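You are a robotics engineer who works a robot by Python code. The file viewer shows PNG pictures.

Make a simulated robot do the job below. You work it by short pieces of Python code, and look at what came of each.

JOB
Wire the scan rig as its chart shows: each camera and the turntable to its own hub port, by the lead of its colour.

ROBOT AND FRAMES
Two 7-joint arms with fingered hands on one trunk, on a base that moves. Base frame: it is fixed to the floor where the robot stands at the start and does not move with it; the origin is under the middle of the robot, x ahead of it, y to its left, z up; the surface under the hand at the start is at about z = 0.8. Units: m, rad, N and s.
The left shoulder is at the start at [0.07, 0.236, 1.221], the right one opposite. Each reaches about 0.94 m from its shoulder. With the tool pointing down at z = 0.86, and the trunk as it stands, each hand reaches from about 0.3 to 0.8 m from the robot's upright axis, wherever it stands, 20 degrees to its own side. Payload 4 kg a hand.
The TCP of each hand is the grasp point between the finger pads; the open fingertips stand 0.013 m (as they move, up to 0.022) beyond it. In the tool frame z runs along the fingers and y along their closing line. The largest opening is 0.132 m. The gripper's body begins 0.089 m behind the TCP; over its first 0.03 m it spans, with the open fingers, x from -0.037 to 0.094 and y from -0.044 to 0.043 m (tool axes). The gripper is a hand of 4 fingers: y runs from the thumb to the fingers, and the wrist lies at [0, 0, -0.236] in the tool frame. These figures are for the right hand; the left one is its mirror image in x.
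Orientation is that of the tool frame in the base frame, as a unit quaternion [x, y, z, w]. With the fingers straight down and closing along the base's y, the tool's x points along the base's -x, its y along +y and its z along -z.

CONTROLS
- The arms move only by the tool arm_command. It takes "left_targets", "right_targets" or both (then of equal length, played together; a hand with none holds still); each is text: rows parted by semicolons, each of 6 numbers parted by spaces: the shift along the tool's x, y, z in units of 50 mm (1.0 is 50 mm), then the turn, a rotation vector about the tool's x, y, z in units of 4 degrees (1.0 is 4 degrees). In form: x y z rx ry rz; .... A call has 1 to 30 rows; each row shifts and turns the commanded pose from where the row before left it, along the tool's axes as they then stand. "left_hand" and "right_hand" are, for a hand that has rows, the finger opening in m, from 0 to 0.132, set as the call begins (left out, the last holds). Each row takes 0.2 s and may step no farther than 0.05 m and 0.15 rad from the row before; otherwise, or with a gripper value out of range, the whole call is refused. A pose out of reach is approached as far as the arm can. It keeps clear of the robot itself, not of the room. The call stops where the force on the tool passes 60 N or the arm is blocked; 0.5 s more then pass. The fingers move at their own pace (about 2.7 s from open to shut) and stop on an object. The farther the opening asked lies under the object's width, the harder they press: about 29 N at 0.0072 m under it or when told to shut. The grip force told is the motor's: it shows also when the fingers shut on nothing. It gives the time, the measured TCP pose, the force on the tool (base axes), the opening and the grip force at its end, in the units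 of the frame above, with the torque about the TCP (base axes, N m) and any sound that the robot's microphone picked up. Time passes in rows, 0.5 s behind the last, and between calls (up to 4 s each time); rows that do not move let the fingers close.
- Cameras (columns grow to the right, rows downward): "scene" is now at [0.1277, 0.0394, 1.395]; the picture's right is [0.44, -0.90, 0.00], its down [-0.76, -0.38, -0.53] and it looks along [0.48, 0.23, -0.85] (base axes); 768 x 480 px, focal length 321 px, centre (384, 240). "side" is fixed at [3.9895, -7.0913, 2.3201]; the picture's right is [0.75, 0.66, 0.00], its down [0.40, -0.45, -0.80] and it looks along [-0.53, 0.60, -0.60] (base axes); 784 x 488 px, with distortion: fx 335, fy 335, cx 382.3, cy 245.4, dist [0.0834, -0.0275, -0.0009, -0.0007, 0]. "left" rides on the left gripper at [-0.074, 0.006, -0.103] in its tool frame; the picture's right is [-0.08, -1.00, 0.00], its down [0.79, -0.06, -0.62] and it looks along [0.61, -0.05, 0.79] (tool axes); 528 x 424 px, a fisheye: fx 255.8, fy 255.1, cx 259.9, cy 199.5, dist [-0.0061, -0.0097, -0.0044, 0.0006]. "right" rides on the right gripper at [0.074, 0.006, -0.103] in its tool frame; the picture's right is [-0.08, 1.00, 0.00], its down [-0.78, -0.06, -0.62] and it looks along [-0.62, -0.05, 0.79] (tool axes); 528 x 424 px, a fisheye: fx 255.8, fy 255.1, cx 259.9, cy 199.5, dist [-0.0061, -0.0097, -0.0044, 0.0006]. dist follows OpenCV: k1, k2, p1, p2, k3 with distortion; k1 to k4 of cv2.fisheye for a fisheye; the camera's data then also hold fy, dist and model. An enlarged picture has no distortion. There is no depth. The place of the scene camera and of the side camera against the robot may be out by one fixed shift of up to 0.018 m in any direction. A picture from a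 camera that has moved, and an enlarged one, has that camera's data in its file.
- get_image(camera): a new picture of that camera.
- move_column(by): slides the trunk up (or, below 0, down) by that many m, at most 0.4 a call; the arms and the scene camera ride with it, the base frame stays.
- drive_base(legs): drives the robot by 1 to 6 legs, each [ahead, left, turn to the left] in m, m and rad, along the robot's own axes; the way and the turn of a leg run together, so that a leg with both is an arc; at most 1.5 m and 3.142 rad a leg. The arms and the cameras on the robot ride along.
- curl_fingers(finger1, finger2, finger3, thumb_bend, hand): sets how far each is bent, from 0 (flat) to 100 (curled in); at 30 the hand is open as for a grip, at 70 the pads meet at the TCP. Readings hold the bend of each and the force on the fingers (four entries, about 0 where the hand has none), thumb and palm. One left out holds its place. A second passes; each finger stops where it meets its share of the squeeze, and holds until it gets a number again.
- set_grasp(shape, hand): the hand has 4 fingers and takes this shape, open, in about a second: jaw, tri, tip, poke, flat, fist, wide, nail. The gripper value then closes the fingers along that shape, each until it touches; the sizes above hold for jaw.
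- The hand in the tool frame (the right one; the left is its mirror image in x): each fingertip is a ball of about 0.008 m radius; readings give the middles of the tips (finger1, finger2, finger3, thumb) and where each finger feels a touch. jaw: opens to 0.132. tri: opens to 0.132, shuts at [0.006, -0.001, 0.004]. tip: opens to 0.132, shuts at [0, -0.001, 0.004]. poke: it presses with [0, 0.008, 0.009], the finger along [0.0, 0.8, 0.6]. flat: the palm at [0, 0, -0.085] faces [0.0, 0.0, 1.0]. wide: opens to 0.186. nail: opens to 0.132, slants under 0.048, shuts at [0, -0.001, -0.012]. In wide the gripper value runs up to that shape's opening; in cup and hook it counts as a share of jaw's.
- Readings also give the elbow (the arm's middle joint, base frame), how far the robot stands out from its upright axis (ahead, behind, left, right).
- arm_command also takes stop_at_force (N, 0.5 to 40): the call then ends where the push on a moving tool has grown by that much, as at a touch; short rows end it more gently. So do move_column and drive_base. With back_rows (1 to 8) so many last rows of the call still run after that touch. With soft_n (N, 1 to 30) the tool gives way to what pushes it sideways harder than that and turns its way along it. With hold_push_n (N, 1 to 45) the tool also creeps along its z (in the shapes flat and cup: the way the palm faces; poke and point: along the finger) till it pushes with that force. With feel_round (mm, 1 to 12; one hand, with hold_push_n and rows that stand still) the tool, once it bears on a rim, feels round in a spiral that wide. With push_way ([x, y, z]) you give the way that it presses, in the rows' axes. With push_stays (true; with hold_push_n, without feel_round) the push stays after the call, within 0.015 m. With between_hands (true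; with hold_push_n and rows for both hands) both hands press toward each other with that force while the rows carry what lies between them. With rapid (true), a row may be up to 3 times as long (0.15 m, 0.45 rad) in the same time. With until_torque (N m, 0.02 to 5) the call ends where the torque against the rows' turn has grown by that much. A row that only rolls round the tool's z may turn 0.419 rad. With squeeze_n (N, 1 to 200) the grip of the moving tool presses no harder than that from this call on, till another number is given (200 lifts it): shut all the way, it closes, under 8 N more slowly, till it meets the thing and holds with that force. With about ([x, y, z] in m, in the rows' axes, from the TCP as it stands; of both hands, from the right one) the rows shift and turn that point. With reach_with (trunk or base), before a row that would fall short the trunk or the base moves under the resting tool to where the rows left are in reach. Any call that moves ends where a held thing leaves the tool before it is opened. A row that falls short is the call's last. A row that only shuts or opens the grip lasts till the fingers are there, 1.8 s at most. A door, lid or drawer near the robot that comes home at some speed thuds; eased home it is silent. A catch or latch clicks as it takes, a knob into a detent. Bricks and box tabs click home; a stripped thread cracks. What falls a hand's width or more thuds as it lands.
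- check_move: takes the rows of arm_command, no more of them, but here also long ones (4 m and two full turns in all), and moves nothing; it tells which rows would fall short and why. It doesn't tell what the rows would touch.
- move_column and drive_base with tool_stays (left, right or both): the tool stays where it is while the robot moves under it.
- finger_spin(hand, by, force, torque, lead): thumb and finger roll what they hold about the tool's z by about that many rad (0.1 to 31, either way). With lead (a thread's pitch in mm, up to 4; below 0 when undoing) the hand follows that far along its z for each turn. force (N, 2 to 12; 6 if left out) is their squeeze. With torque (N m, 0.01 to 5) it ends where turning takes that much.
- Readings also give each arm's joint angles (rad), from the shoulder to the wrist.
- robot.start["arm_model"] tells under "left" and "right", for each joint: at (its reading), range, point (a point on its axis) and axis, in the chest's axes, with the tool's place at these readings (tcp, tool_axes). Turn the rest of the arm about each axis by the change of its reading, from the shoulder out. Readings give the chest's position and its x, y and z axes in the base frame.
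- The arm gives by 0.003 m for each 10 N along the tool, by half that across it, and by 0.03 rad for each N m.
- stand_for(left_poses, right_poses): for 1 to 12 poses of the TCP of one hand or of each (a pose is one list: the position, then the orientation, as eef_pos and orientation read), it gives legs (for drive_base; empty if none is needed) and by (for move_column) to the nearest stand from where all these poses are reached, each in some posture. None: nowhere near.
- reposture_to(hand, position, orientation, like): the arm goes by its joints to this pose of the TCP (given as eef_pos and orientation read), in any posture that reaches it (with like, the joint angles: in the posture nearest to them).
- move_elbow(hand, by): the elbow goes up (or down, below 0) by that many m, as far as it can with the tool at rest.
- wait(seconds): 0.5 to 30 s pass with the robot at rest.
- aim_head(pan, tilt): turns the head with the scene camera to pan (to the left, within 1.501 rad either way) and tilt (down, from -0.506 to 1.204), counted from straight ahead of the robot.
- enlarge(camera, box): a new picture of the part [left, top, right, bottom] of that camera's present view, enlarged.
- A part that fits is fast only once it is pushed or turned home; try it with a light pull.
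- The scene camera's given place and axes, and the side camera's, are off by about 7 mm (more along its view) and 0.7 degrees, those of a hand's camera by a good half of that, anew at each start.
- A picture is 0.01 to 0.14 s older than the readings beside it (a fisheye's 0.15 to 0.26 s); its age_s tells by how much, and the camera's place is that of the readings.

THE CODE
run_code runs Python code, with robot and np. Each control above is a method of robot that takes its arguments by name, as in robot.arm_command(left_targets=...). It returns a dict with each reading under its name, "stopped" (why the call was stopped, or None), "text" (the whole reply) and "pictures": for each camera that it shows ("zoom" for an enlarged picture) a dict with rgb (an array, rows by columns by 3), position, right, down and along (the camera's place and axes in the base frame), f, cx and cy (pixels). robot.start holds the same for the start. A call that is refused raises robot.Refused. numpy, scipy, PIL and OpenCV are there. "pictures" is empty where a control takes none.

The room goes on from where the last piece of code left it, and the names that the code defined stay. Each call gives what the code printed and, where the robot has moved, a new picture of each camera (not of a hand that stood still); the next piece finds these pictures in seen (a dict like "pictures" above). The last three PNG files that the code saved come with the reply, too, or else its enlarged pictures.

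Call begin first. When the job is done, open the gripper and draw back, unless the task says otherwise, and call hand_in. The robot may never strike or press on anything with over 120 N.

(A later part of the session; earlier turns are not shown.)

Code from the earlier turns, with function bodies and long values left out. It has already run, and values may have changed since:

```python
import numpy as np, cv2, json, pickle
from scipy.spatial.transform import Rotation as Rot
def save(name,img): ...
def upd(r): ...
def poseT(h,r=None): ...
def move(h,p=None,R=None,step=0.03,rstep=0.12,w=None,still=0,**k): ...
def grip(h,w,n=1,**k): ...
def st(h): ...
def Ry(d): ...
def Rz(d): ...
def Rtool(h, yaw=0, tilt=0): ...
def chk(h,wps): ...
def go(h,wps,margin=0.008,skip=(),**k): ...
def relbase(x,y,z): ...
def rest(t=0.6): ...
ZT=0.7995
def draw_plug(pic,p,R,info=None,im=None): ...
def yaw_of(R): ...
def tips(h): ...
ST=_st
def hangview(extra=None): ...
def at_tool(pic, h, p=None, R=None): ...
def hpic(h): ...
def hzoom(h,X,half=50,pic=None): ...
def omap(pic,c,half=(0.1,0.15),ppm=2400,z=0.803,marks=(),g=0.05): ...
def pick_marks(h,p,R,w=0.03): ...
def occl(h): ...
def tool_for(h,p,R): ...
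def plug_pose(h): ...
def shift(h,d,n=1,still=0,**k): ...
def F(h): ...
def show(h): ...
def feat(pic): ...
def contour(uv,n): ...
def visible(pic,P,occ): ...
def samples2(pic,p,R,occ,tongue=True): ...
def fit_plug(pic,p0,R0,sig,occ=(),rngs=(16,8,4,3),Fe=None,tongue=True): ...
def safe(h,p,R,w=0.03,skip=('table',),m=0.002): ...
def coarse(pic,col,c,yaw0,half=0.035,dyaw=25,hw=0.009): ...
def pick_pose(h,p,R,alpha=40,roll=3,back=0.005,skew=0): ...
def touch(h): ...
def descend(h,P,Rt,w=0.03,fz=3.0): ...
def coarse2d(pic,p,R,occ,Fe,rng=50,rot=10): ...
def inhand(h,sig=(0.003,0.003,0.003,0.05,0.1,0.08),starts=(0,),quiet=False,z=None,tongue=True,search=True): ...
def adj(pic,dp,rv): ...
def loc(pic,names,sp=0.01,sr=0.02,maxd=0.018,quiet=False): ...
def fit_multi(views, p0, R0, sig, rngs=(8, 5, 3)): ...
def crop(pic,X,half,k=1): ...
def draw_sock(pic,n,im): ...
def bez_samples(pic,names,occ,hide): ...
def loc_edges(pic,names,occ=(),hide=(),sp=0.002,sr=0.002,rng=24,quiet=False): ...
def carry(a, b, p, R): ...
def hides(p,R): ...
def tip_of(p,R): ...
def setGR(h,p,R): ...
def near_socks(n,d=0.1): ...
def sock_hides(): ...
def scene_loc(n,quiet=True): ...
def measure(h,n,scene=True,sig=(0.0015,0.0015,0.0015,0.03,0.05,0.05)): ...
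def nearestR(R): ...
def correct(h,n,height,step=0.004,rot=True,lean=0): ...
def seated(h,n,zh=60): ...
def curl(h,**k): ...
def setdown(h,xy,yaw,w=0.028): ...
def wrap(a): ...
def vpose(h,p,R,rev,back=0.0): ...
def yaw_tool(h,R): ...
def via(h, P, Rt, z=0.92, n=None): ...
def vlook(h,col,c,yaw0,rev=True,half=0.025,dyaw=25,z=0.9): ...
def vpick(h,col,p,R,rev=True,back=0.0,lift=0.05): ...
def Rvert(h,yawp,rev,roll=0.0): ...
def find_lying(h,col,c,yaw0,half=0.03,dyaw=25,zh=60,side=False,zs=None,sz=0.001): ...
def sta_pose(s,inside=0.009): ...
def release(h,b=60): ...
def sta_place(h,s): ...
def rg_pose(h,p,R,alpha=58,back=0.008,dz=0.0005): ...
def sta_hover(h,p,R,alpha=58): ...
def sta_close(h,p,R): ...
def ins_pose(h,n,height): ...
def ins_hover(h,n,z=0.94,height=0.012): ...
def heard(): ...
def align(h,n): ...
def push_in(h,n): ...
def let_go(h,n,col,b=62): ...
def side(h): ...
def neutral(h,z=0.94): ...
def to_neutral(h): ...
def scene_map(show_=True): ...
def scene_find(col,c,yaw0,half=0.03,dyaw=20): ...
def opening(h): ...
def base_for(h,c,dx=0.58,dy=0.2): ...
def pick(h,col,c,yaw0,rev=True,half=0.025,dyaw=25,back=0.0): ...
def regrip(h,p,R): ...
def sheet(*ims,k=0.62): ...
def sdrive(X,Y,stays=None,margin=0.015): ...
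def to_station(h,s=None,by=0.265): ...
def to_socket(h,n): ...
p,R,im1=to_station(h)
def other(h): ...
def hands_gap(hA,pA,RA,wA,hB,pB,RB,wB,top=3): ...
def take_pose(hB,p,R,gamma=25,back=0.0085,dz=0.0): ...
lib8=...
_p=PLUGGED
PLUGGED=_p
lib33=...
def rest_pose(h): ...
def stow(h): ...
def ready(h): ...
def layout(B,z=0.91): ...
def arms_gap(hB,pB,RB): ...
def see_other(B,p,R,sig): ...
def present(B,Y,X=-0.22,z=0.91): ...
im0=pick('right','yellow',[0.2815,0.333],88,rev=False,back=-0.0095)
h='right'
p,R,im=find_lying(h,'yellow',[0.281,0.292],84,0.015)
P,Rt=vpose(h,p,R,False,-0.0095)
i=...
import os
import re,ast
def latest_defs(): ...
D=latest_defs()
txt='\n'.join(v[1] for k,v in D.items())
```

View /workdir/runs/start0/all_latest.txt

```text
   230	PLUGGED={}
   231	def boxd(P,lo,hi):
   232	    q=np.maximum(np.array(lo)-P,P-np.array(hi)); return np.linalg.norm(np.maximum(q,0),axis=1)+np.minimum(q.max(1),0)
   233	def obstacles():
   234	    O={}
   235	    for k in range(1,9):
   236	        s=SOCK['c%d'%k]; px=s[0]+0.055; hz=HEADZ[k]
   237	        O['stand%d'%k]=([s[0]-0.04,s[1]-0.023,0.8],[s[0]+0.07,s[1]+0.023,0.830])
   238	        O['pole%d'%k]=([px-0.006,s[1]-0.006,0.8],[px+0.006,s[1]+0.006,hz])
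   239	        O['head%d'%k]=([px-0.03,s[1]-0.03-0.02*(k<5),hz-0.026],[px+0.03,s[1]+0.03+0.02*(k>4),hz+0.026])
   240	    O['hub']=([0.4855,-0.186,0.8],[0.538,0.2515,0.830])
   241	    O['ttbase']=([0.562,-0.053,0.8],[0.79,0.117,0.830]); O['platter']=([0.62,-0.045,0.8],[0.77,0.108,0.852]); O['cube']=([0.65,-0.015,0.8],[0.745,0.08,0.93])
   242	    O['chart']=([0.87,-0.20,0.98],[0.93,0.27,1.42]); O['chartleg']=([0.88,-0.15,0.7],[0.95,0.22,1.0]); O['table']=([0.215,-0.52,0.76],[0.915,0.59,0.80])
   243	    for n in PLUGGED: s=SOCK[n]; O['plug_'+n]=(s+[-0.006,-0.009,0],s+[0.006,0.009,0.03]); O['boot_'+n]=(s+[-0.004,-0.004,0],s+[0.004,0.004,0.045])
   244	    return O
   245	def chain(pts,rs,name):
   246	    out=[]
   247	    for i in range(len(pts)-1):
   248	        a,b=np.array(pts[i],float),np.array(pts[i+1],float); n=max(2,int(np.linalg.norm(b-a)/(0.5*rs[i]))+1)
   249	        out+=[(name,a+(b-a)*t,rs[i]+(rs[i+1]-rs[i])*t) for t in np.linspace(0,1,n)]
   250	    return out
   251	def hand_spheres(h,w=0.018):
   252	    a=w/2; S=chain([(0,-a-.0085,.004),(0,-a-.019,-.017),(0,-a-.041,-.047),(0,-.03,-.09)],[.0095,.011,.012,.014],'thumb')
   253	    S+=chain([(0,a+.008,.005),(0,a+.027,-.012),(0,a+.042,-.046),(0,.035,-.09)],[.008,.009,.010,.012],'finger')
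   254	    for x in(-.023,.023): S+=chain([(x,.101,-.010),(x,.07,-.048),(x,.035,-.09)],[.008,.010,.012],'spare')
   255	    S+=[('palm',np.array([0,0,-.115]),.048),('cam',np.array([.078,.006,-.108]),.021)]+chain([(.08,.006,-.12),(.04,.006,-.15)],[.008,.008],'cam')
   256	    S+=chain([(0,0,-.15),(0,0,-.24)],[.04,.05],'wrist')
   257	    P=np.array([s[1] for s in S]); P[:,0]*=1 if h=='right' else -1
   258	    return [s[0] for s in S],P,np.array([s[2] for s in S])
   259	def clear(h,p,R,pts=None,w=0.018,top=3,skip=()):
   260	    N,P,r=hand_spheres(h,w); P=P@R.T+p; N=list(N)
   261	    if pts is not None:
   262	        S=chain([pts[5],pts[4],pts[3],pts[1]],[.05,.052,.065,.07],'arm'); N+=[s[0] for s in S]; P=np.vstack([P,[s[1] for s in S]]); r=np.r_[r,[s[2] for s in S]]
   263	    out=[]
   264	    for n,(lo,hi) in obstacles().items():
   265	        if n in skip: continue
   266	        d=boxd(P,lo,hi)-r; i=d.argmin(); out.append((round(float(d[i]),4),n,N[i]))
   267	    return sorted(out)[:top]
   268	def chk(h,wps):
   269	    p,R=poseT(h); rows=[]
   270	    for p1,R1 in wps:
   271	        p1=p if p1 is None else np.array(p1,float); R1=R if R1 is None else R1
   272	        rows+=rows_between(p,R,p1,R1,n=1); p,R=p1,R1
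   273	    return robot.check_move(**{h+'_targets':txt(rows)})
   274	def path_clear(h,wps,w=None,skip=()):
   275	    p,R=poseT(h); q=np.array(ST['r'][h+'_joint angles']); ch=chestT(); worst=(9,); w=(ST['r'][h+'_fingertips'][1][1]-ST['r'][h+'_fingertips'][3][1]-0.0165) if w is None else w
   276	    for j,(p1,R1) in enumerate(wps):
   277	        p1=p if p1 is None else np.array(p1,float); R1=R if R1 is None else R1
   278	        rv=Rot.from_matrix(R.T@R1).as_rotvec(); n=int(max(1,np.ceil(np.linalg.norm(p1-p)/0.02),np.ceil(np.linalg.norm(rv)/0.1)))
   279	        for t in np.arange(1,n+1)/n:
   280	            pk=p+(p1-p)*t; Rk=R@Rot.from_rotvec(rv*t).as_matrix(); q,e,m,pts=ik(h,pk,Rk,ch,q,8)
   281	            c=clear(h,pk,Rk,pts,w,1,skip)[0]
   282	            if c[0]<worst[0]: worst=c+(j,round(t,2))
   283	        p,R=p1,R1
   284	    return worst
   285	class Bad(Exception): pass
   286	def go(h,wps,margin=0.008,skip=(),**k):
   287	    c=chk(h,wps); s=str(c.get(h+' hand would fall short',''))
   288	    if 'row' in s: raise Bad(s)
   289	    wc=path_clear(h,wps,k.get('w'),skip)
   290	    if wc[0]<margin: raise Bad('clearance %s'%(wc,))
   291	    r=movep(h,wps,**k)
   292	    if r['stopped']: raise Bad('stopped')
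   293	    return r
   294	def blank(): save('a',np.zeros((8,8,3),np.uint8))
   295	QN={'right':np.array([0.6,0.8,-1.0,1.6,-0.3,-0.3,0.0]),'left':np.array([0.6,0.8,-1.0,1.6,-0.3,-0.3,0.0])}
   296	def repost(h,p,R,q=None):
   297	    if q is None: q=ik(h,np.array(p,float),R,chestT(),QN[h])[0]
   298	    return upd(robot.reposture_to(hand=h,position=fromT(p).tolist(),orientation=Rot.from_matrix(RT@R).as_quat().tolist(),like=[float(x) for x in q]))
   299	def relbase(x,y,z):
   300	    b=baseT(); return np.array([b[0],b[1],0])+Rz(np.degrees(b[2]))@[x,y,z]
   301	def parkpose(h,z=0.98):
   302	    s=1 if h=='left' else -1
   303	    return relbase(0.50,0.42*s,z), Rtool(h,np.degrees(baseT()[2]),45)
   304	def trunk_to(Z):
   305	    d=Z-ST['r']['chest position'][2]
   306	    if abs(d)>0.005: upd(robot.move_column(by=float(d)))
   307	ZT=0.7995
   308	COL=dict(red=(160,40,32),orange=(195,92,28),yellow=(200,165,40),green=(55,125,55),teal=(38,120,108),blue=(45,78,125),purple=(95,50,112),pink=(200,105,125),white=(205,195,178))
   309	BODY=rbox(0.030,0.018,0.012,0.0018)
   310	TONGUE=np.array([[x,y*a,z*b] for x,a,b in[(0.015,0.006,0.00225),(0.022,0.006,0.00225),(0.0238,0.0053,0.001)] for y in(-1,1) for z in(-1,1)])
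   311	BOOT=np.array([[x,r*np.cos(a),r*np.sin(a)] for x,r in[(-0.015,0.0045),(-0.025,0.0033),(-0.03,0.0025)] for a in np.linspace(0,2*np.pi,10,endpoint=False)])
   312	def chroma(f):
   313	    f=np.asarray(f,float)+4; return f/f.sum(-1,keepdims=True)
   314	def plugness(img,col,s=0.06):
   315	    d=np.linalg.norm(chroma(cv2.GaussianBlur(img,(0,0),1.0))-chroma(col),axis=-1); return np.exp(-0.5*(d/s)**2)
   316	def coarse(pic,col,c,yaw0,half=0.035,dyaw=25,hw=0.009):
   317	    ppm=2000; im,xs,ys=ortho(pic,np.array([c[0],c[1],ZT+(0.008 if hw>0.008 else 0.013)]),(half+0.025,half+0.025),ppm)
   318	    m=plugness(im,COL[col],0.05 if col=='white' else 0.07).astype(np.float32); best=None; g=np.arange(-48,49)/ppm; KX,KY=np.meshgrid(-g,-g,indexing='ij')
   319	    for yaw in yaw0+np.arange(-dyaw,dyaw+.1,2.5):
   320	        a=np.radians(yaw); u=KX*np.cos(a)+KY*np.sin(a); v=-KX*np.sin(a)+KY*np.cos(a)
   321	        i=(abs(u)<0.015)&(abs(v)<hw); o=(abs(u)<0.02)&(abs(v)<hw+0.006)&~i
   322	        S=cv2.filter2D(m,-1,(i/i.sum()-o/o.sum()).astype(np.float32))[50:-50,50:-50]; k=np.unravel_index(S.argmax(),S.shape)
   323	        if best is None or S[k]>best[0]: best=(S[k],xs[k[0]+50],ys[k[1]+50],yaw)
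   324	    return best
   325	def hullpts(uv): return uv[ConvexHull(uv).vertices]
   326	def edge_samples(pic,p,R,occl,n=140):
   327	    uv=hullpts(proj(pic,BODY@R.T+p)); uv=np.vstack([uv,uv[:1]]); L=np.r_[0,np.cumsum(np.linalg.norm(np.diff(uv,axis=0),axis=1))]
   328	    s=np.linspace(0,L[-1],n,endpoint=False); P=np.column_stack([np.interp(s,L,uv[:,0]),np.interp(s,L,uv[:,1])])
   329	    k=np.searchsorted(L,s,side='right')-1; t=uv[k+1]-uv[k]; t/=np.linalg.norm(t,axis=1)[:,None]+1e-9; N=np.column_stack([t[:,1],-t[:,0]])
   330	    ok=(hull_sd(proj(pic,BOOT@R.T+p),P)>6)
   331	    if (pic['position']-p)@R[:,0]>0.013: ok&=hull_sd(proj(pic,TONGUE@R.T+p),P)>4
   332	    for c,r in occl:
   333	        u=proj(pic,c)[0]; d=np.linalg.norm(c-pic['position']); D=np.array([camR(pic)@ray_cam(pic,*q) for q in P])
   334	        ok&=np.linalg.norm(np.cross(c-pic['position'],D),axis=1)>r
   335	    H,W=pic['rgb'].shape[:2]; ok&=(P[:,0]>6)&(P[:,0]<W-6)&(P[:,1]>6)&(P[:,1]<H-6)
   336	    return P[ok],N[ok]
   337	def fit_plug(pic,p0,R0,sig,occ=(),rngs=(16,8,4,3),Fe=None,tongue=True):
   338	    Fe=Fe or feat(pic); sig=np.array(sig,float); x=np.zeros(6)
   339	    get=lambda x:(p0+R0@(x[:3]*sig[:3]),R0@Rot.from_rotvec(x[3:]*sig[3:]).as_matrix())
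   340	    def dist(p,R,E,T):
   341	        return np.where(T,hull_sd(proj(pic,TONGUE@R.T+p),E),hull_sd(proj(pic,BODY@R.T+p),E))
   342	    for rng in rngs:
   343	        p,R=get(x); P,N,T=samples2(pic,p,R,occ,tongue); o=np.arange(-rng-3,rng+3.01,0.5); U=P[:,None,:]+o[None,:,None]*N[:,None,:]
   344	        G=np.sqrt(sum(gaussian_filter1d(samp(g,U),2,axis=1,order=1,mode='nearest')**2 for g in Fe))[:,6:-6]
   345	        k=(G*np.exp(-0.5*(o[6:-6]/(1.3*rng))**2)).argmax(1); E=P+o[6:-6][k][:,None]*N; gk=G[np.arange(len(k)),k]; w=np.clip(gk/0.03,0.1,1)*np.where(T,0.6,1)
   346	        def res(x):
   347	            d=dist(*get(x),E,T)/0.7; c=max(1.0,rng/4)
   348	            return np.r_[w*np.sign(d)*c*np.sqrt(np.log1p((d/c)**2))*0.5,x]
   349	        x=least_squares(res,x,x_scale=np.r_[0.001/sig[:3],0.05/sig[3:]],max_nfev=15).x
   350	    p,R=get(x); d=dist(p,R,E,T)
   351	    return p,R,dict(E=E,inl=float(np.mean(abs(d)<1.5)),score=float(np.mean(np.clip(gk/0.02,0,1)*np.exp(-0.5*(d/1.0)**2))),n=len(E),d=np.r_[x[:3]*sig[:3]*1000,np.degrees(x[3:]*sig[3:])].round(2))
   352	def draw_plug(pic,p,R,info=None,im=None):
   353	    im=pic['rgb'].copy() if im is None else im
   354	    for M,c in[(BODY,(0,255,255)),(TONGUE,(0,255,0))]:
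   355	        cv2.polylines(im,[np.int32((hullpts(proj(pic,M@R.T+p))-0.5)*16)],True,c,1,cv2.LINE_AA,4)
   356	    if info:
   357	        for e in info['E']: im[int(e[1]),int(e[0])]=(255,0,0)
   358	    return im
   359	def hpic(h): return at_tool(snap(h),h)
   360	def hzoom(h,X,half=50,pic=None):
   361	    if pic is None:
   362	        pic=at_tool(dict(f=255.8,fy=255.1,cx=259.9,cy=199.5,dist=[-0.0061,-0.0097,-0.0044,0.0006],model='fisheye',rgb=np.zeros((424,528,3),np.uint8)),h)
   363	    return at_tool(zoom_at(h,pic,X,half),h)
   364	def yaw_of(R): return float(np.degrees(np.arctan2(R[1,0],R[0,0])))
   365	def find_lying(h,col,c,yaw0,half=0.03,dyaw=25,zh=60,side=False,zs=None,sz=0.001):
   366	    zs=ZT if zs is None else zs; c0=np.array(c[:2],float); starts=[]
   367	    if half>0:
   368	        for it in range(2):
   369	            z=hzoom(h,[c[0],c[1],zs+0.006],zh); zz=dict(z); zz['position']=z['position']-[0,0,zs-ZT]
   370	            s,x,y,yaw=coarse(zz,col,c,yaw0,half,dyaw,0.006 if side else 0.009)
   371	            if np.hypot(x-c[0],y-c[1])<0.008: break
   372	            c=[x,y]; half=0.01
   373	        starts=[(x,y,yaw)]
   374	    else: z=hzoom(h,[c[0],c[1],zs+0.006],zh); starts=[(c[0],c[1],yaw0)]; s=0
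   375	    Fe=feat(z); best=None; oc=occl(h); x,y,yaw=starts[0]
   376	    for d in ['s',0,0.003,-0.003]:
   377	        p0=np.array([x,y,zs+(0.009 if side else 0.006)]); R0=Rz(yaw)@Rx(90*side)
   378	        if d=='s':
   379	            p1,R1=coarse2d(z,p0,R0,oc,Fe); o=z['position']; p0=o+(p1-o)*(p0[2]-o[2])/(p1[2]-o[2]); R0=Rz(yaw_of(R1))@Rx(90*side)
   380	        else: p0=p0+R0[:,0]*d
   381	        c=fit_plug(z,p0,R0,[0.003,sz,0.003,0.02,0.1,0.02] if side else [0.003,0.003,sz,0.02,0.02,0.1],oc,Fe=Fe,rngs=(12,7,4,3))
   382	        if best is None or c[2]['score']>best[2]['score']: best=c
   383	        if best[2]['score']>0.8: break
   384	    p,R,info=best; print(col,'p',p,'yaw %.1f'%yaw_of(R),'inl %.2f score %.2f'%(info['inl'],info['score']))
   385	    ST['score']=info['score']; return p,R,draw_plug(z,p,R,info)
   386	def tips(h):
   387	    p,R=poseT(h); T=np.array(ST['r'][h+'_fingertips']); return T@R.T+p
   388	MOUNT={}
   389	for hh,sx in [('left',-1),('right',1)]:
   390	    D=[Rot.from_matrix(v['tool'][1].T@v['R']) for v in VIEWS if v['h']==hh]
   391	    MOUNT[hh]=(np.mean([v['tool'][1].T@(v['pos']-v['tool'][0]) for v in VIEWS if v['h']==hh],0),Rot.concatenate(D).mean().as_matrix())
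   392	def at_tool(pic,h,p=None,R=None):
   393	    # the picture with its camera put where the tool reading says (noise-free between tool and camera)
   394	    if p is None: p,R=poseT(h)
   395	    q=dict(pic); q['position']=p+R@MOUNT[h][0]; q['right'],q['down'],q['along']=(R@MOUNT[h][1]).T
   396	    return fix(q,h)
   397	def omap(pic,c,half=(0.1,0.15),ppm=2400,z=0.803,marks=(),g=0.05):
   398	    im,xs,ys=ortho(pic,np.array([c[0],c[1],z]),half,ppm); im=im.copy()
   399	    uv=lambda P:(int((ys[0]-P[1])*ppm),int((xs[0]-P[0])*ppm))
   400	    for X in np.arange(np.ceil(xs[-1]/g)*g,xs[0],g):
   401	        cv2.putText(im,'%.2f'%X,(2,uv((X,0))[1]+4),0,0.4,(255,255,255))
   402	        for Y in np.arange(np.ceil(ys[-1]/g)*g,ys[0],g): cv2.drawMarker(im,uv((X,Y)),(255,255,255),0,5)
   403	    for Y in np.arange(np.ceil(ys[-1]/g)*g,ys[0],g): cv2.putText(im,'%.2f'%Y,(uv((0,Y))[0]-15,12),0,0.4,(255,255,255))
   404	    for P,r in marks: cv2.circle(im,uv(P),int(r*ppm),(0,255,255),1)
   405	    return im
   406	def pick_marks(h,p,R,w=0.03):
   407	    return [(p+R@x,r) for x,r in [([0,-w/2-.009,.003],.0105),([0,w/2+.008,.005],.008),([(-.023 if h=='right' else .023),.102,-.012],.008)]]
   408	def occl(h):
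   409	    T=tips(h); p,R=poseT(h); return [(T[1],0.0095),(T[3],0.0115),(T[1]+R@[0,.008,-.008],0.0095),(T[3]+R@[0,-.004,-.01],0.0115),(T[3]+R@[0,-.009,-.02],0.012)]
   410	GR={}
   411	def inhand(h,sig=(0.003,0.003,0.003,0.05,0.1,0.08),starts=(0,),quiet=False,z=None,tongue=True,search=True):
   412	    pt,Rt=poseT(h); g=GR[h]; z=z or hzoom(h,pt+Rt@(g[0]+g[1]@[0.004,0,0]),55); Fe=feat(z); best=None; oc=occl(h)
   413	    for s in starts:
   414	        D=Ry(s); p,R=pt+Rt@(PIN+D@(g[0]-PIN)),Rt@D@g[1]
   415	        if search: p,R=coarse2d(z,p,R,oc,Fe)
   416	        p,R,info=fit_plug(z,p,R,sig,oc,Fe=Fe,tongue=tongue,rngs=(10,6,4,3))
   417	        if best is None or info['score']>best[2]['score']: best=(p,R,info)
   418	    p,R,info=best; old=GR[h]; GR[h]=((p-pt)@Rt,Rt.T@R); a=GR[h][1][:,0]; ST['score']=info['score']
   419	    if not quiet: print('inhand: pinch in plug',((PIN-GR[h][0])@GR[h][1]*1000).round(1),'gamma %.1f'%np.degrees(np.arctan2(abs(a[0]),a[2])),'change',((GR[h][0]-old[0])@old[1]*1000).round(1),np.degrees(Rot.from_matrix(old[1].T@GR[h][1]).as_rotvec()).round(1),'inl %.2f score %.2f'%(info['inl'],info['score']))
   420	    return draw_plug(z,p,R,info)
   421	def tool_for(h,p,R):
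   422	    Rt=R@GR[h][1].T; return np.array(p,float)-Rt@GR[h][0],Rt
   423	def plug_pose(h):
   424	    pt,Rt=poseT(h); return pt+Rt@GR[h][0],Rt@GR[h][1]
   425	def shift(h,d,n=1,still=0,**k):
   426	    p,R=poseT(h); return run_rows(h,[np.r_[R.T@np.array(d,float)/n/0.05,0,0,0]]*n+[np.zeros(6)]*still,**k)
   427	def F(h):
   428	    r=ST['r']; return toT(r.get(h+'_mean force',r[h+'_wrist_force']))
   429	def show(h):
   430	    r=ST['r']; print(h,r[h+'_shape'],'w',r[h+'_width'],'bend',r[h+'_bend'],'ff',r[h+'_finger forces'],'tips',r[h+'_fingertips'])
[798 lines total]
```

View /workdir/runs/start0/all_latest.txt

```text
   430	    r=ST['r']; print(h,r[h+'_shape'],'w',r[h+'_width'],'bend',r[h+'_bend'],'ff',r[h+'_finger forces'],'tips',r[h+'_fingertips'])
   431	def setdown(h,xy,yaw,w=0.028):
   432	    p,R=tool_for(h,[xy[0],xy[1],ZT+0.006],Rz(yaw)); safe(h,p,R)
   433	    go(h,[(p+[0,0,0.02],R)],margin=0.003); move(h,p+[0,0,0.004],R,step=0.005,still=1)
   434	    for i in range(12):
   435	        shift(h,[0,0,-0.0008],1,2)
   436	        if F(h)[2]>1.2: break
   437	    print('down',plug_pose(h)[0],F(h).round(1))
   438	    grip(h,0,2,squeeze_n=4); grip(h,w,4); shift(h,[0,0,0.02],2,1)
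   439	def feat(pic):
   440	    f=cv2.GaussianBlur(pic['rgb'].astype(np.float32),(0,0),0.8); C=chroma(f)
   441	    return [C[...,0]*6,C[...,1]*6,C[...,2]*6,np.log(f.sum(2)+20)*0.5]
   442	def contour(uv,n):
   443	    uv=hullpts(uv); uv=np.vstack([uv,uv[:1]]); L=np.r_[0,np.cumsum(np.linalg.norm(np.diff(uv,axis=0),axis=1))]
   444	    s=np.linspace(0,L[-1],n,endpoint=False); P=np.column_stack([np.interp(s,L,uv[:,0]),np.interp(s,L,uv[:,1])])
   445	    k=np.searchsorted(L,s,side='right')-1; t=uv[k+1]-uv[k]; t/=np.linalg.norm(t,axis=1)[:,None]+1e-9
   446	    return P,np.column_stack([t[:,1],-t[:,0]])
   447	def visible(pic,P,occ):
   448	    H,W=pic['rgb'].shape[:2]; ok=(P[:,0]>6)&(P[:,0]<W-6)&(P[:,1]>6)&(P[:,1]<H-6)
   449	    D=np.column_stack([(P[:,0]-pic['cx'])/pic['f'],(P[:,1]-pic['cy'])/pic.get('fy',pic['f']),np.ones(len(P))]); D=D/np.linalg.norm(D,axis=1)[:,None]@camR(pic).T
   450	    for c,r in occ: ok&=np.linalg.norm(np.cross(c-pic['position'],D),axis=1)>r
   451	    return ok
   452	def samples2(pic,p,R,occ,tongue=True):
   453	    ub=proj(pic,BODY@R.T+p); ut=proj(pic,TONGUE@R.T+p); front=(pic['position']-p)@R[:,0]>0.015
   454	    P,N=contour(ub,140); ok=visible(pic,P,occ)&(hull_sd(proj(pic,BOOT@R.T+p),P)>6)
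   455	    if front: ok&=hull_sd(ut,P)>4
   456	    P2,N2=contour(ut,60); ok2=visible(pic,P2,occ)&(hull_sd(ub,P2)>4 if not front else True)&tongue
   457	    return np.vstack([P[ok],P2[ok2]]),np.vstack([N[ok],N2[ok2]]),np.r_[np.zeros(ok.sum()),np.ones(ok2.sum())].astype(bool)
   458	def safe(h,p,R,w=0.03,skip=('table',),m=0.002):
   459	    c=clear(h,p,R,w=w,top=2,skip=skip)
   460	    if c[0][0]<m: raise Bad('clearance %s'%c)
   461	def pick_pose(h,p,R,alpha=40,roll=3,back=0.005,skew=0):
   462	    Rt=Rpick(h,yaw_of(R),alpha,roll,skew); g=p-back*R[:,0]; g[2]=ZT+0.011
   463	    return g-Rt@PIN,Rt
   464	def touch(h): return [l for l in ST['r']['text'].split('\n') if l.startswith(h+'_touch')]
   465	def descend(h,P,Rt,w=0.03,fz=3.0):
   466	    safe(h,P,Rt,w); move(h,P+[0,0,0.012],Rt,step=0.01,still=1); move(h,P+[0,0,0.004],Rt,step=0.004,still=1)
   467	    for i in range(12):
   468	        shift(h,[0,0,-0.0008],1,2); ff=ST['r'][h+'_finger forces']
   469	        if max(ff)>1.0 or F(h)[2]>fz: break
   470	    print('touch at',(tips(h)[:,2]-ZT).round(4),'ff',ff,'F',F(h).round(1),touch(h))
   471	def coarse2d(pic,p,R,occ,Fe,rng=50,rot=10):
   472	    P,N,T=samples2(pic,p,R,occ); c=proj(pic,p)[0]
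   473	    GX=np.stack([cv2.GaussianBlur(cv2.Sobel(g.astype(np.float32),cv2.CV_32F,1,0)/8,(0,0),1.5) for g in Fe],-1)
   474	    GY=np.stack([cv2.GaussianBlur(cv2.Sobel(g.astype(np.float32),cv2.CV_32F,0,1)/8,(0,0),1.5) for g in Fe],-1)
   475	    s=np.arange(-rng,rng+1,3); SX,SY=[a.ravel() for a in np.meshgrid(s,s)]; H,W=GX.shape[:2]; out=[]
   476	    for a in np.arange(-rot,rot+.1,2):
   477	        M=Rz(a)[:2,:2]; Q=(P-c)@M.T+c; Nq=N@M.T
   478	        u=np.clip((Q[None,:,0]+SX[:,None]).astype(int),0,W-1); v=np.clip((Q[None,:,1]+SY[:,None]).astype(int),0,H-1)
   479	        g=np.linalg.norm(GX[v,u]*Nq[None,:,0,None]+GY[v,u]*Nq[None,:,1,None],axis=-1)
   480	        S=np.clip(g/0.03,0,1).mean(1); k=S.argmax(); out.append((S[k],a,SX[k],SY[k]))
   481	    sc,a,dx,dy=max(out); o,d=ray(pic,c[0]+dx,c[1]+dy); d0=unit(p-o)
   482	    return o+d*np.linalg.norm(p-o),Rot.from_rotvec(d0*np.radians(a)).as_matrix()@R
   483	SCAL=dict(rv=np.zeros(3))
   484	def adj(pic,dp,rv):
   485	    q=dict(pic); q['position']=pic['position']+dp; q['right'],q['down'],q['along']=(camR(pic)@Rot.from_rotvec(rv).as_matrix()).T; return q
   486	def loc(pic,names,sp=0.01,sr=0.02,maxd=0.018,quiet=False):
   487	    D=[]
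   488	    for n in names:
   489	        u=proj(pic,SOCK[n])[0]; H,W=pic['rgb'].shape[:2]
   490	        if not(0<u[0]<W and 0<u[1]<H): continue
   491	        f=find_bezel(pic,SOCK[n],maxd=maxd)
   492	        if f: D.append((n,bez_pts(SOCK[n],SYAW.get(n,0),0.026,0.018),f[0]))
   493	    if not D: print('no bezel'); return None
   494	    res=lambda x: np.r_[np.concatenate([(proj(adj(pic,x[:3]*sp,x[3:]*sr),B)-q).ravel()/0.3 for n,B,q in D]),x]
   495	    s=least_squares(res,np.zeros(6),loss='soft_l1',f_scale=2)
   496	    if not quiet: print('loc',[d[0] for d in D],(s.x[:3]*sp*1000).round(1),np.degrees(s.x[3:]*sr).round(2),'rms px %.2f'%(np.sqrt(np.mean(s.fun[:-6]**2))*0.3))
   497	    return adj(pic,s.x[:3]*sp,s.x[3:]*sr)
   498	def fit_multi(views,p0,R0,sig,rngs=(8,5,3)):
   499	    # views: (pic,occ)
   500	    Fs=[feat(v[0]) for v in views]; sig=np.array(sig,float); x=np.zeros(6)
   501	    get=lambda x:(p0+R0@(x[:3]*sig[:3]),R0@Rot.from_rotvec(x[3:]*sig[3:]).as_matrix())
   502	    dist=lambda pic,p,R,E,T: np.where(T,hull_sd(proj(pic,TONGUE@R.T+p),E),hull_sd(proj(pic,BODY@R.T+p),E))
   503	    for rng in rngs:
   504	        p,R=get(x); D=[]
   505	        for (pic,occ),Fe in zip(views,Fs):
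   506	            P,N,T=samples2(pic,p,R,occ); o=np.arange(-rng-3,rng+3.01,0.5); U=P[:,None,:]+o[None,:,None]*N[:,None,:]
   507	            G=np.sqrt(sum(gaussian_filter1d(samp(g,U),2,axis=1,order=1,mode='nearest')**2 for g in Fe))[:,6:-6]
   508	            k=(G*np.exp(-0.5*(o[6:-6]/(1.3*rng))**2)).argmax(1); gk=G[np.arange(len(k)),k]
   509	            D.append((pic,P+o[6:-6][k][:,None]*N,T,np.clip(gk/0.03,0.1,1)*np.where(T,0.6,1)))
   510	        def res(x):
   511	            out=[]; c=max(1.0,rng/4)
   512	            for pic,E,T,w in D:
   513	                d=dist(pic,*get(x),E,T)/0.7; out.append(w*np.sign(d)*c*np.sqrt(np.log1p((d/c)**2))*0.5)
   514	            return np.concatenate(out+[x])
   515	        x=least_squares(res,x,x_scale=np.r_[0.001/sig[:3],0.05/sig[3:]],max_nfev=15).x
   516	    p,R=get(x); return p,R,[dict(E=E,inl=float(np.mean(abs(dist(pic,p,R,E,T))<1.5))) for pic,E,T,w in D]
   517	def crop(pic,X,half,k=1):
   518	    c=proj(pic,X)[0]; M=np.array([[k,0,half[0]*k-c[0]*k],[0,k,half[1]*k-c[1]*k]]); q=dict(pic)
   519	    M2=M.copy(); M2[:,2]+=0.5*k-0.5
   520	    q['rgb']=cv2.warpAffine(pic['rgb'],M2,(int(2*half[0]*k),int(2*half[1]*k)),flags=cv2.INTER_CUBIC)
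   521	    q['f']=pic['f']*k; q['fy']=pic.get('fy',pic['f'])*k; q['cx']=pic['cx']*k+M[0,2]; q['cy']=pic['cy']*k+M[1,2]; return q
   522	def draw_sock(pic,n,im):
   523	    for W,H in[(0.026,0.018),(0.0133,0.0057)]:
   524	        cv2.polylines(im,[np.int32((proj(pic,bez_pts(SOCK[n],SYAW.get(n,0),W,H))-0.5)*16)],True,(255,0,255),1,cv2.LINE_AA,4)
   525	    return im
   526	def bez_samples(pic,names,occ,hide):
   527	    X=[];T=[]
   528	    for n in names:
   529	        B=bez_pts(SOCK[n],SYAW.get(n,0),0.026,0.018)
   530	        for i in range(4):
   531	            a,b=B[i],B[(i+1)%4]
   532	            for s in np.linspace(0.08,0.92,12): X.append(a+(b-a)*s); T.append(unit(b-a))
   533	    X=np.array(X); T=np.array(T); P=proj(pic,X); t=proj(pic,X+T*1e-4)-P; t/=np.linalg.norm(t,axis=1)[:,None]
   534	    N=np.column_stack([t[:,1],-t[:,0]]); o=proj(pic,X+np.cross(T,[0,0,1])*1e-4)-P; N*=np.sign((N*o).sum(1))[:,None]
   535	    ok=visible(pic,P,occ)&((X-pic['position'])@pic['along']>0.02)
   536	    for M in hide: ok&=hull_sd(proj(pic,M),P)>5
   537	    return X[ok],P[ok],N[ok]
   538	def loc_edges(pic,names,occ=(),hide=(),sp=0.002,sr=0.002,rng=24,quiet=False):
   539	    g=np.log(cv2.GaussianBlur(pic['rgb'].astype(np.float32),(0,0),0.7).mean(2)+25); H,W=g.shape
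   540	    X,P,N=bez_samples(pic,names,occ,hide)
   541	    gx=cv2.GaussianBlur(cv2.Sobel(g,cv2.CV_32F,1,0)/8,(0,0),1.5); gy=cv2.GaussianBlur(cv2.Sobel(g,cv2.CV_32F,0,1)/8,(0,0),1.5)
   542	    s=np.arange(-rng,rng+1,1.5); SX,SY=[a.ravel() for a in np.meshgrid(s,s)]; dist=np.linalg.norm(X-pic['position'],axis=1); d0=np.linalg.norm(SOCK[names[0]]-pic['position']); k=d0/dist
   543	    u=np.clip((P[None,:,0]+SX[:,None]*k).astype(int),0,W-1); v=np.clip((P[None,:,1]+SY[:,None]*k).astype(int),0,H-1)
   544	    S=np.clip(-(gx[v,u]*N[:,0]+gy[v,u]*N[:,1])/0.08,-0.3,1).mean(1); i=S.argmax()
   545	    zc=(SOCK[names[0]]-pic['position'])@pic['along']; x=np.r_[-(camR(pic)@[SX[i],SY[i],0])*zc/pic['f']/sp,0,0,0]
   546	    get=lambda x: adj(pic,x[:3]*sp,x[3:]*sr); g=pic['rgb'].astype(np.float32).mean(2)
   547	    for r in (5,3,2):
   548	        X,P,N=bez_samples(get(x),names,occ,hide); o=np.arange(-r-2,r+2.01,0.25)
   549	        G=-gaussian_filter1d(samp(g,P[:,None,:]+o[None,:,None]*N[:,None,:]),4,axis=1,order=1,mode='nearest')[:,8:-8]
   550	        k=G.argmax(1); gk=G[np.arange(len(k)),k]; E=P+o[8:-8][k][:,None]*N; w=np.clip(gk/np.percentile(gk,70),0,1)
   551	        def res(x):
   552	            d=((proj(get(x),X)-E)*N).sum(1)/0.5; return np.r_[w*np.sign(d)*np.sqrt(np.log1p(d**2))*0.6,x]
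   553	        x=least_squares(res,x).x
   554	    d=((proj(get(x),X)-E)*N).sum(1); inl=float(np.mean((abs(d)<0.8)&(w>0.3))); ST['inl']=inl
   555	    if not quiet: print('loc: cam shift',(x[:3]*sp*1000).round(1),np.degrees(x[3:]*sr).round(2),'inl %.2f n %d'%(inl,len(d)))
   556	    return get(x)
   557	def carry(a,b,p,R):
   558	    # pose p,R seen by camera a -> the same, relative to camera b
   559	    D=camR(b)@camR(a).T; return b['position']+D@(p-a['position']),D@R
   560	def hides(p,R): return [BODY@R.T+p,TONGUE@R.T+p,BOOT@R.T+p]
   561	def tip_of(p,R): return p+R[:,0]*0.0238
   562	def setGR(h,p,R):
   563	    pt,Rt=poseT(h); GR[h]=((p-pt)@Rt,Rt.T@R)
   564	def near_socks(n,d=0.1): return [n]+[k for k in SOCK if k!=n and np.linalg.norm(SOCK[k]-SOCK[n])<d]
   565	def sock_hides(): return [M for k in PLUGGED for M in hides(SOCK[k]+[0,0,0.015],RS)]
   566	RS=np.column_stack([[0,0,-1],[0,1,0],[1,0,0]]).astype(float)
   567	def scene_loc(n,quiet=True):
   568	    sc=snap('scene'); z=zoom_at('scene',adj(sc,SCAL.get('d',np.zeros(3)),np.zeros(3)),SOCK[n]+[0,0,0.015],(64,40)); return z
   569	def measure(h,n,scene=True,sig=(0.0015,0.0015,0.0015,0.03,0.05,0.05)):
   570	    p,R=plug_pose(h); zo=hzoom(h,p+R[:,0]*0.012,62); oc0=occl(h)
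   571	    pa,Ra,info=fit_plug(zo,p,R,sig,oc0,rngs=(8,5,3))
   572	    zl=loc_edges(zo,near_socks(n),oc0,hides(pa,Ra)+sock_hides()); p1,R1=carry(zo,zl,p,R); oc=[(carry(zo,zl,c_,R)[0],r_) for c_,r_ in oc0]
   573	    views=[(zl,oc)]
   574	    if scene:
   575	        z=scene_loc(n); zs=loc_edges(adj(z,SCAL['d'],np.zeros(3)),near_socks(n,0.13),oc,hides(p1,R1)+sock_hides(),sp=0.01,sr=0.004,rng=30)
   576	        if ST['inl']>0.35: SCAL['d']=zs['position']-z['position']; c=crop(zs,p1+[0,0,-0.008],(88,88),2); views.append((c,oc))
   577	    p2,R2,info=fit_multi(views,p1,R1,sig); setGR(h,*carry(zl,zo,p2,R2))
   578	    print('tip err',((tip_of(p2,R2)-SOCK[n])*1000).round(1),'turn err',np.degrees(Rot.from_matrix(R2@nearestR(R2).T).as_rotvec()).round(1),'refit',((p2-p1)*1000).round(1),[round(i['inl'],2) for i in info])
   579	    ims=[draw_sock(zl,n,draw_plug(zl,p2,R2))]
   580	    if len(views)>1: c=crop(zs,p1+[0,0,-0.008],(88,88),3); ims.append(draw_sock(c,n,draw_plug(c,p2,R2)))
   581	    ST['M']=(p2,R2); ST['zl']=zl; return np.hstack(ims)
   582	def nearestR(R):
   583	    return RS if (R[:,1]@RS[:,1])>0 else RS@Rx(180)
   584	def correct(h,n,height,step=0.004,rot=True,lean=0):
   585	    p2,R2=ST['M']; D=Ry(lean)@nearestR(R2)@R2.T if rot else np.eye(3); t=tip_of(p2,R2); pt,Rt=poseT(h); t0=tip_of(*plug_pose(h))
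   586	    P=t0+D@(pt-t0)+(SOCK[n]+[0,0,height]-t); return move(h,P,D@Rt,step=step,rstep=0.04,still=3)
   587	def seated(h,n,zh=60):
   588	    p=SOCK[n]+[0,0,0.015]; zo=hzoom(h,p-[0,0,0.004],zh); oc=occl(h)
   589	    zl=loc_edges(zo,near_socks(n),oc,hides(p,RS)+sock_hides(),quiet=True); oc=[(carry(zo,zl,c_,RS)[0],r_) for c_,r_ in oc]
   590	    p2,R2,info=fit_plug(zl,p,RS,[0.002,0.0003,0.0003,0.01,0.02,0.02],oc,tongue=False,rngs=(12,6,3))
   591	    print('seated',n,'gap mm %.2f'%((p2[2]-p[2])*1000),'inl %.2f %.2f'%(info['inl'],ST['inl'])); return draw_sock(zl,n,draw_plug(zl,p2,R2))
   592	def curl(h,**k): return upd(robot.curl_fingers(hand=h,**k))
   593	def wrap(a): return (a+180)%360-180
   594	def Rvert(h,yawp,rev,roll=0.0):
   595	    return Rpick(h,yawp+(180 if rev else 0),0,roll)
   596	def vpose(h,p,R,rev,back=0.0):
   597	    Rt=Rvert(h,yaw_of(R),rev); g=p-back*R[:,0]; g[2]=ZT+0.0095; return g-Rt@PIN,Rt
   598	def yaw_tool(h,R):
   599	    c=R@([1,0,0] if h=='right' else [-1,0,0]); y=R[:,1]*(1 if h=='right' else -1)
   600	    return wrap(np.degrees(np.arctan2(y[1],y[0]))-90)
   601	def via(h,P,Rt,z=0.92,n=None):
   602	    # way points: up to z, over (turning through yaw 0, never the back way), down
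   603	    p,R=poseT(h); a,b=yaw_tool(h,R),yaw_tool(h,Rt); W=[]
   604	    if p[2]<z-0.005: W.append((np.r_[p[:2],z],R))
   605	    za=max(z,P[2]); p0=np.r_[p[:2],max(z,p[2])]; p1=np.r_[P[:2],za]
   606	    n=int(np.ceil(abs(b-a)/80)); 
   607	    for k in range(1,n): W.append((p0+(p1-p0)*k/n,Rtool(h,a+(b-a)*k/n,0)))
   608	    W.append((p1,Rt))
   609	    if za>P[2]+1e-4: W.append((np.array(P,float),Rt))
   610	    return W
   611	def vlook(h,col,c,yaw0,rev=True,half=0.025,dyaw=25,z=0.9):
   612	    P,Rt=vpose(h,np.array([c[0],c[1],0.0]),Rz(yaw0),rev)
   613	    if ST['r'][h+'_shape']!='tip': upd(robot.set_grasp(shape='tip',hand=h))
   614	    go(h,via(h,P+[0,0,0.045],Rt,z),w=0.028); rest()
   615	    return find_lying(h,col,c,yaw0,half,dyaw)
   616	def vpick(h,col,p,R,rev=True,back=0.0,lift=0.05):
   617	    P,Rt=vpose(h,p,R,rev,back); safe(h,P,Rt)
   618	    go(h,[(P+[0,0,0.016],Rt)],margin=0.003); rest()
   619	    p,R,im=find_lying(h,col,p,yaw_of(R),0)
   620	    if ST['score']<0.55: save('a',im); raise Bad('plug not found')
[798 lines total]
```

View /workdir/runs/start0/all_latest.txt

```text
   620	    if ST['score']<0.55: save('a',im); raise Bad('plug not found')
   621	    P,Rt=vpose(h,p,R,rev,back); descend(h,P,Rt,0.028)
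   622	    if (tips(h)[3,2]-ZT)>0.0145: raise Bad('stopped high')
   623	    grip(h,0.013,4,squeeze_n=14); setGR(h,p,R); inhand(h,sig=(0.003,0.003,0.001,0.03,0.03,0.08))
   624	    shift(h,[0,0,0.008],4,1); curl(h,finger1=0,finger3=0); shift(h,[0,0,lift-0.008],4,2)
   625	    im=inhand(h,search=False); r=ST['r']; print('ff',r[h+'_finger forces'],'bend',r[h+'_bend']); return im
   626	STA={'L':(np.array([0.4858,0.2515,0.8295]),-45.0,['p1','p2','p3']),'R':(np.array([0.4853,-0.1857,0.8295]),45.0,['p10','p9','p8'])}
   627	def sta_pose(s,inside=0.009):
   628	    c,y,_=STA[s]; return c+Rz(y)[:,0]*inside+[0,0,0.006],Rz(y)
   629	def release(h,b=60):
   630	    grip(h,None,1,squeeze_n=6); r=ST['r']; bd=r[h+'_bend']
   631	    curl(h,finger2=bd[1]-1.5,thumb_bend=bd[3]-1.5); curl(h,finger2=b,thumb_bend=b)
   632	def sta_place(h,s):
   633	    p,R=sta_pose(s); P,Rt=tool_for(h,p,R); safe(h,P+[0,0,0.003],Rt,w=0.018,m=-0.001)
   634	    go(h,[(P+[0,0,0.02],Rt)],margin=0.003); rest(); inhand(h,search=False,sig=(0.001,0.001,0.001,0.02,0.04,0.04))
   635	    zo=hzoom(h,p+R[:,0]*0.02,90); zl=loc_edges(zo,STA[s][2],occl(h),hides(*plug_pose(h))+sock_hides(),sp=0.0015)
   636	    d=zl['position']-zo['position'] if ST['inl']>0.5 else np.zeros(3)
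   637	    P,Rt=tool_for(h,p-d,R); move(h,P+[0,0,0.003],Rt,step=0.005,still=1)
   638	    for i in range(12):
   639	        shift(h,[0,0,-0.0007],1,2)
   640	        if F(h)[2]>1.0: break
   641	    print('down',plug_pose(h)[0]+d,F(h).round(1),i)
   642	    release(h); shift(h,[0,0,0.03],3,2)
   643	    return find_lying(h,'',p,yaw_of(R),0,zs=0.8295)
   644	PIN2=np.array([0,-0.0005,0.0036])
   645	def rg_pose(h,p,R,alpha=58,back=0.008,dz=0.0005):
   646	    Rt=Rpick(h,yaw_of(R),alpha,1.0); return p-back*R[:,0]+[0,0,dz]-Rt@PIN2,Rt
   647	def sta_hover(h,p,R,alpha=58):
   648	    P,Rt=rg_pose(h,p,R,alpha)
   649	    go(h,via(h,P+[0,0,0.024],Rt,0.92),margin=0.004); rest()
   650	    return find_lying(h,'',p,yaw_of(R),0,zs=0.8295,sz=0.0015)
   651	def sta_close(h,p,R):
   652	    grip(h,0.0,8,squeeze_n=5); grip(h,0.0,4,squeeze_n=24); setGR(h,p,R); inhand(h,sig=(0.002,0.002,0.001,0.04,0.03,0.08))
   653	    shift(h,[0,0,0.01],4,1); curl(h,finger1=0,finger3=0); shift(h,[0,0,0.04],4,2)
   654	    for i in range(2):
   655	        if max(ST['r'][h+'_bend'][0],ST['r'][h+'_bend'][2])>4: curl(h,finger1=0,finger3=0)
   656	    im=inhand(h,sig=(0.002,0.002,0.001,0.04,0.05,0.08)); r=ST['r']; print('ff',r[h+'_finger forces'],'bend',r[h+'_bend'],touch(h)); return im
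   657	RI=RS@Rx(180)
   658	def ins_pose(h,n,height): return tool_for(h,SOCK[n]+[0,0,0.0238+height],Rz(SYAW.get(n,0))@RI)
   659	def ins_hover(h,n,z=0.94,height=0.012):
   660	    P,Rt=ins_pose(h,n,height); Pf,_=ins_pose(h,n,-0.009); print('clear at seat',clear(h,Pf,Rt,w=0.016,top=3))
   661	    W=via(h,np.r_[P[0]-0.03,P[1],z],Rt,z)+[(P+[0,0,0.025],Rt),(P,Rt)]
   662	    go(h,W,w=None,margin=0.003); rest()
   663	SIGM=(0.001,0.001,0.001,0.03,0.05,0.05)
   664	def heard(): return [l for l in ST['r']['text'].split('\n') if l.startswith('heard')]
   665	def align(h,n):
   666	    im=measure(h,n,False,SIGM)
   667	    for it in range(3):
   668	        correct(h,n,0.003 if it==0 else 0.0025,rot=(it==0)); im=measure(h,n,False,SIGM); e=tip_of(*ST['M'])-SOCK[n]
   669	        if abs(e[0])<0.0009 and abs(e[1])<0.0006: break
   670	    if ST['inl']<0.4: save('a',im); raise Bad('socket poorly seen')
   671	    return im
   672	def push_in(h,n):
   673	    e=tip_of(*ST['M'])-SOCK[n]; shift(h,[-e[0],-e[1],-max(e[2]-0.001,0)],2,1); log=[]
   674	    for i in range(12):
   675	        shift(h,[0,0,-0.001],1,2); f=F(h); log.append(round(float(f[2]),1))
   676	        if f[2]>4: break
   677	    rest(0.5); im=measure(h,n,False,(0.001,0.001,0.001,0.03,0.08,0.05)); e=tip_of(*ST['M'])-SOCK[n]
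   678	    if e[2]>-0.0012 or abs(e[0])>0.002 or abs(e[1])>0.0016:
   679	        shift(h,[0,0,0.008],4,2); print(log); save('a',im); raise Bad('not in the slot')
   680	    snapped=False
   681	    for i in range(24):
   682	        lat=F(h)[:2]; c=np.clip(lat*0.00012,-0.0004,0.0004)*(np.abs(lat)>1.5)
   683	        shift(h,[c[0],c[1],-0.001],1,2); f=F(h); log.append(round(float(f[2]),1))
   684	        if heard(): snapped=True; log.append('snap')
   685	        if f[2]>(14.5 if snapped else 18) or np.linalg.norm(f[:2])>9: break
   686	    print(log,'F',f.round(1)); rest(0.5); im=measure(h,n,False,(0.001,0.001,0.001,0.03,0.08,0.05)); e=tip_of(*ST['M'])-SOCK[n]
   687	    if not snapped or e[2]>-0.0075: save('a',im); raise Bad('not home')
   688	    for i in range(10):
   689	        f=F(h)
   690	        if f[2]<1.5: break
   691	        shift(h,[0,0,np.clip(f[2]*0.0003,0.0007,0.003)],2,2)
   692	    print('relaxed',F(h).round(1)); return im
   693	def let_go(h,n,col,b=62):
   694	    release(h,b); show(h); print('F',F(h).round(1)); PLUGGED[n]=col
   695	    pt,Rt=poseT(h); shift(h,-Rt[:,2]*0.012+[-0.008,0,0],4,1,stop_at_force=6); shift(h,[-0.012,0,0.008],3,3,stop_at_force=6)
   696	    del PLUGGED[n]; im=seated(h,n); PLUGGED[n]=col
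   697	    shift(h,[-0.02,0,0.05],4); return im
   698	def side(h): return 1 if h=='left' else -1
   699	def neutral(h,z=0.94):
   700	    return relbase(0.52,0.22*side(h),z),Rtool(h,0,15)
   701	def to_neutral(h):
   702	    P,Rt=neutral(h); go(h,via(h,P,Rt,0.94))
   703	def scene_map(show_=True):
   704	    sc=snap('scene'); sc=adj(sc,SCAL['d'],np.zeros(3))
   705	    z=zoom_at('scene',sc,[0.55,0.03,0.83],(128,80)); z0=z
   706	    z=loc_edges(adj(z,SCAL['d'],np.zeros(3)),[n for n in SOCK if n not in PLUGGED],(),sock_hides(),sp=0.01,sr=0.006,rng=21,quiet=True)
   707	    D=camR(z)@camR(z0).T; dp=z['position']-z0['position']; print('scene loc inl %.2f'%ST['inl'])
   708	    def cor(pic):
   709	        q=dict(pic); q['position']=pic['position']+dp; q['right'],q['down'],q['along']=(D@camR(pic)).T; return q
   710	    out=[]; pics=[]
   711	    for Y in [0.31,-0.25]:
   712	        u=proj(sc,[[x,y,0.8] for x in(0.21,0.78) for y in(Y-0.28,Y+0.28)]); lo=np.clip(u.min(0),0,[767,479]); hi=np.clip(u.max(0),1,[768,480])
   713	        pic=cor(zoom('scene',[*lo,*hi])); pics.append(pic); out.append(omap(pic,[0.495,Y],(0.285,0.28),900,0.808,g=0.1))
   714	    ST['pics']=pics; im=np.hstack(out)
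   715	    if show_: save('map',im)
   716	    return im
   717	def scene_find(col,c,yaw0,half=0.03,dyaw=20):
   718	    s,x,y,yaw=coarse(ST['pics'][0 if c[1]>0.03 else 1],col,c,yaw0,half,dyaw); return np.array([x,y]).round(4),float(yaw),round(float(s),2)
   719	def opening(h): T=ST['r'][h+'_fingertips']; return T[1][1]-T[3][1]-0.0165
   720	def sdrive(X,Y,stays=None,margin=0.015):
   721	    b=baseT(); d=np.array([X-b[0],Y-b[1],0])
   722	    if np.linalg.norm(d)<0.025 and abs(b[2])<0.03: return
   723	    for h in ['left','right']:
   724	        if h==stays: continue
   725	        p,R=poseT(h); pts=fk(h,ST['r'][h+'_joint angles'])[2]
   726	        for t in np.linspace(0,1,int(np.linalg.norm(d)/0.03)+2):
   727	            c=clear(h,p+d*t,R,pts+d*t,opening(h),1)[0]
   728	            if c[0]<margin: raise Bad('drive clearance %s %s'%(h,c))
   729	    r=drive_to(X,Y,0,**({'tool_stays':stays} if stays else {}))
   730	    if r['stopped'] or np.hypot(*(baseT()[:2]-[X,Y]))>0.04: raise Bad('drive stopped')
   731	def base_for(h,c,dx=0.58,dy=0.2): return float(np.clip(c[0]-dx,-0.32,-0.04)),float(c[1]-dy*side(h))
   732	def ready(h):
   733	    stow(other(h)); P,Rt=neutral(h)
   734	    if np.linalg.norm(poseT(h)[0]-P)>0.02: go(h,via(h,P,Rt,0.94))
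   735	def pick(h,col,c,yaw0,rev=True,half=0.025,dyaw=25,back=0.0):
   736	    ready(h); sdrive(*base_for(h,c))
   737	    p,R,im=vlook(h,col,c,yaw0,rev,half,dyaw)
   738	    if ST['score']<0.55: save('a',im); raise Bad('plug not found')
   739	    im=vpick(h,col,p,R,rev,back); ff=ST['r'][h+'_finger forces']
   740	    if min(ff[1],ff[4])<5 or ST['score']<0.5: save('a',im); raise Bad('not held')
   741	    return im
   742	def to_station(h,s=None,by=0.265):
   743	    s=s or ('L' if h=='left' else 'R'); p,R=sta_pose(s); P,Rt=tool_for(h,p,R)
   744	    go(h,via(h,relbase(0.56,0.24*side(h),0.93),Rt,0.93))
   745	    sdrive(-0.15,p[1]-by*side(h)); go(h,via(h,P+[0,0,0.05],Rt,0.92))
   746	    p,R,im=sta_place(h,s); e=p-sta_pose(s)[0]
   747	    if ST['score']<0.55 or np.linalg.norm(e)>0.005 or abs(wrap(yaw_of(R)-STA[s][1]))>16: save('a',im); raise Bad('not well on the corner')
   748	    return p,R,im
   749	def regrip(h,p,R):
   750	    p,R,im=sta_hover(h,p,R)
   751	    if ST['score']<0.5: save('a',im); raise Bad('lost on the corner')
   752	    P,Rt=rg_pose(h,p,R); safe(h,P,Rt,0.03,m=0.002); safe(h,P,Rt,0.016,m=-0.001)
   753	    move(h,P+[0,0,0.010],Rt,step=0.005,still=3); p,R,im=find_lying(h,'',p,yaw_of(R),0,zs=0.8295,sz=0.0015)
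   754	    P,Rt=rg_pose(h,p,R); r=move(h,P,Rt,step=0.002,still=3,stop_at_force=4); rest(0.5)
   755	    p,R,im=find_lying(h,'',p,yaw_of(R),0,zs=0.8295,sz=0.0015); T=(tips(h)[[1,3]]-p)@R*1000; print('tips in plug',T.round(1).tolist())
   756	    if ST['score']<0.5 or np.abs(T[:,2]).max()>3.2 or np.abs(T[:,0]+7.5).max()>3.5: save('a',im); raise Bad('fingers not well placed')
   757	    im=sta_close(h,p,R); ff=ST['r'][h+'_finger forces']
   758	    if min(ff[1],ff[4])<12 or ST['score']<0.5: save('a',im); raise Bad('not held')
   759	    return im
   760	def to_socket(h,n):
   761	    p=poseT(h)[0]; go(h,[(np.r_[0.45,p[1]-0.02*side(h),0.94],Rtool(h,60*side(h),0)),(relbase(0.56,0.24*side(h),0.96),Rtool(h,0,25))])
   762	    X,Y=base_for(h,SOCK[n],0.69,0.235); sdrive(X,Y); ins_hover(h,n,0.95)
   763	def sheet(*ims,k=0.62): save('a',cv2.resize(np.hstack(ims),None,fx=k,fy=k,interpolation=cv2.INTER_AREA))
   764	def other(h): return 'right' if h=='left' else 'left'
   765	def hands_gap(hA,pA,RA,wA,hB,pB,RB,wB,top=3):
   766	    NA,PA,rA=hand_spheres(hA,wA); NB,PB,rB=hand_spheres(hB,wB); PA=PA@RA.T+pA; PB=PB@RB.T+pB
   767	    D=np.linalg.norm(PA[:,None]-PB[None],axis=2)-rA[:,None]-rB[None]; out={}
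   768	    for i,j in zip(*np.unravel_index(np.argsort(D,axis=None)[:600],D.shape)): out.setdefault((NA[i],NB[j]),round(float(D[i,j]),4))
   769	    return list(out.items())[:top]
   770	def take_pose(hB,p,R,gamma=25,back=0.0085,dz=0.0):
   771	    Rt=R@Rpick(hB,0,90-gamma,1.0,-1.0); return p+R@[-back,0,dz]-Rt@PIN2,Rt
   772	def rest_pose(h): return relbase(0.50,0.34*side(h),0.98),Rtool(h,0,35)
   773	def stow(h):
   774	    P,Rt=rest_pose(h)
   775	    if np.linalg.norm(poseT(h)[0]-P)>0.03: go(h,via(h,P,Rt,0.95))
   776	def layout(B,z=0.91):
   777	    s=side(B); return relbase(0.55,-0.03*s,z),Rz(-80*s)@Ry(10)
   778	def arms_gap(hB,pB,RB):
   779	    A=other(hB); return hands_gap(A,*poseT(A),opening(A),hB,pB,RB,opening(hB),2)
   780	def see_other(B,p,R,sig):
   781	    A=other(B); z=hzoom(B,p+R[:,0]*0.003,55); oc=occl(B)+occl(A); Fe=feat(z); best=None
   782	    for k in range(2):
   783	        p1,R1=coarse2d(z,p,R,oc,Fe,36,4) if k==0 else (p,R)
   784	        c=fit_plug(z,p1,R1,sig,oc,Fe=Fe,rngs=(10,6,4,3))
   785	        if best is None or c[2]['score']>best[2]['score']: best=c
   786	        if best[2]['score']>0.75: break
   787	    p1,R1,info=best; ST['score']=info['score']
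   788	    print('seen: off',((p1-p)@R*1000).round(1),np.degrees(Rot.from_matrix(R.T@R1).as_rotvec()).round(1),'score %.2f'%info['score'])
   789	    return p1,R1,draw_plug(z,p1,R1,info)
   790	def present(B,Y,X=-0.22,z=0.91):
   791	    A=other(B); s=side(B); p,R=layout(B,z); P,Rt=tool_for(A,p,R)
   792	    go(A,via(A,relbase(0.53,-0.10*s,0.94),Rt,0.93)); sdrive(X,Y+0.03*s)
   793	    p,R=layout(B,z); go(A,[tool_for(A,p,R)]); rest(); inhand(A,search=False,sig=(0.001,0.001,0.001,0.03,0.06,0.04))
   794	    p,R=plug_pose(A); P,Rt=take_pose(B,p,R,back=0.0095)
   795	    if ST['r'][B+'_shape']!='tip': upd(robot.set_grasp(shape='tip',hand=B))
   796	    W=[(relbase(0.50,0.24*s,0.97),Rtool(B,50*s,0)),(P-Rt[:,2]*0.12,Rt),(P-Rt[:,2]*0.045,Rt)]
   797	    go(B,W,w=0.031); rest()
   798	    return see_other(B,*plug_pose(A),(0.002,0.002,0.002,0.025,0.025,0.03))
[798 lines total]
```

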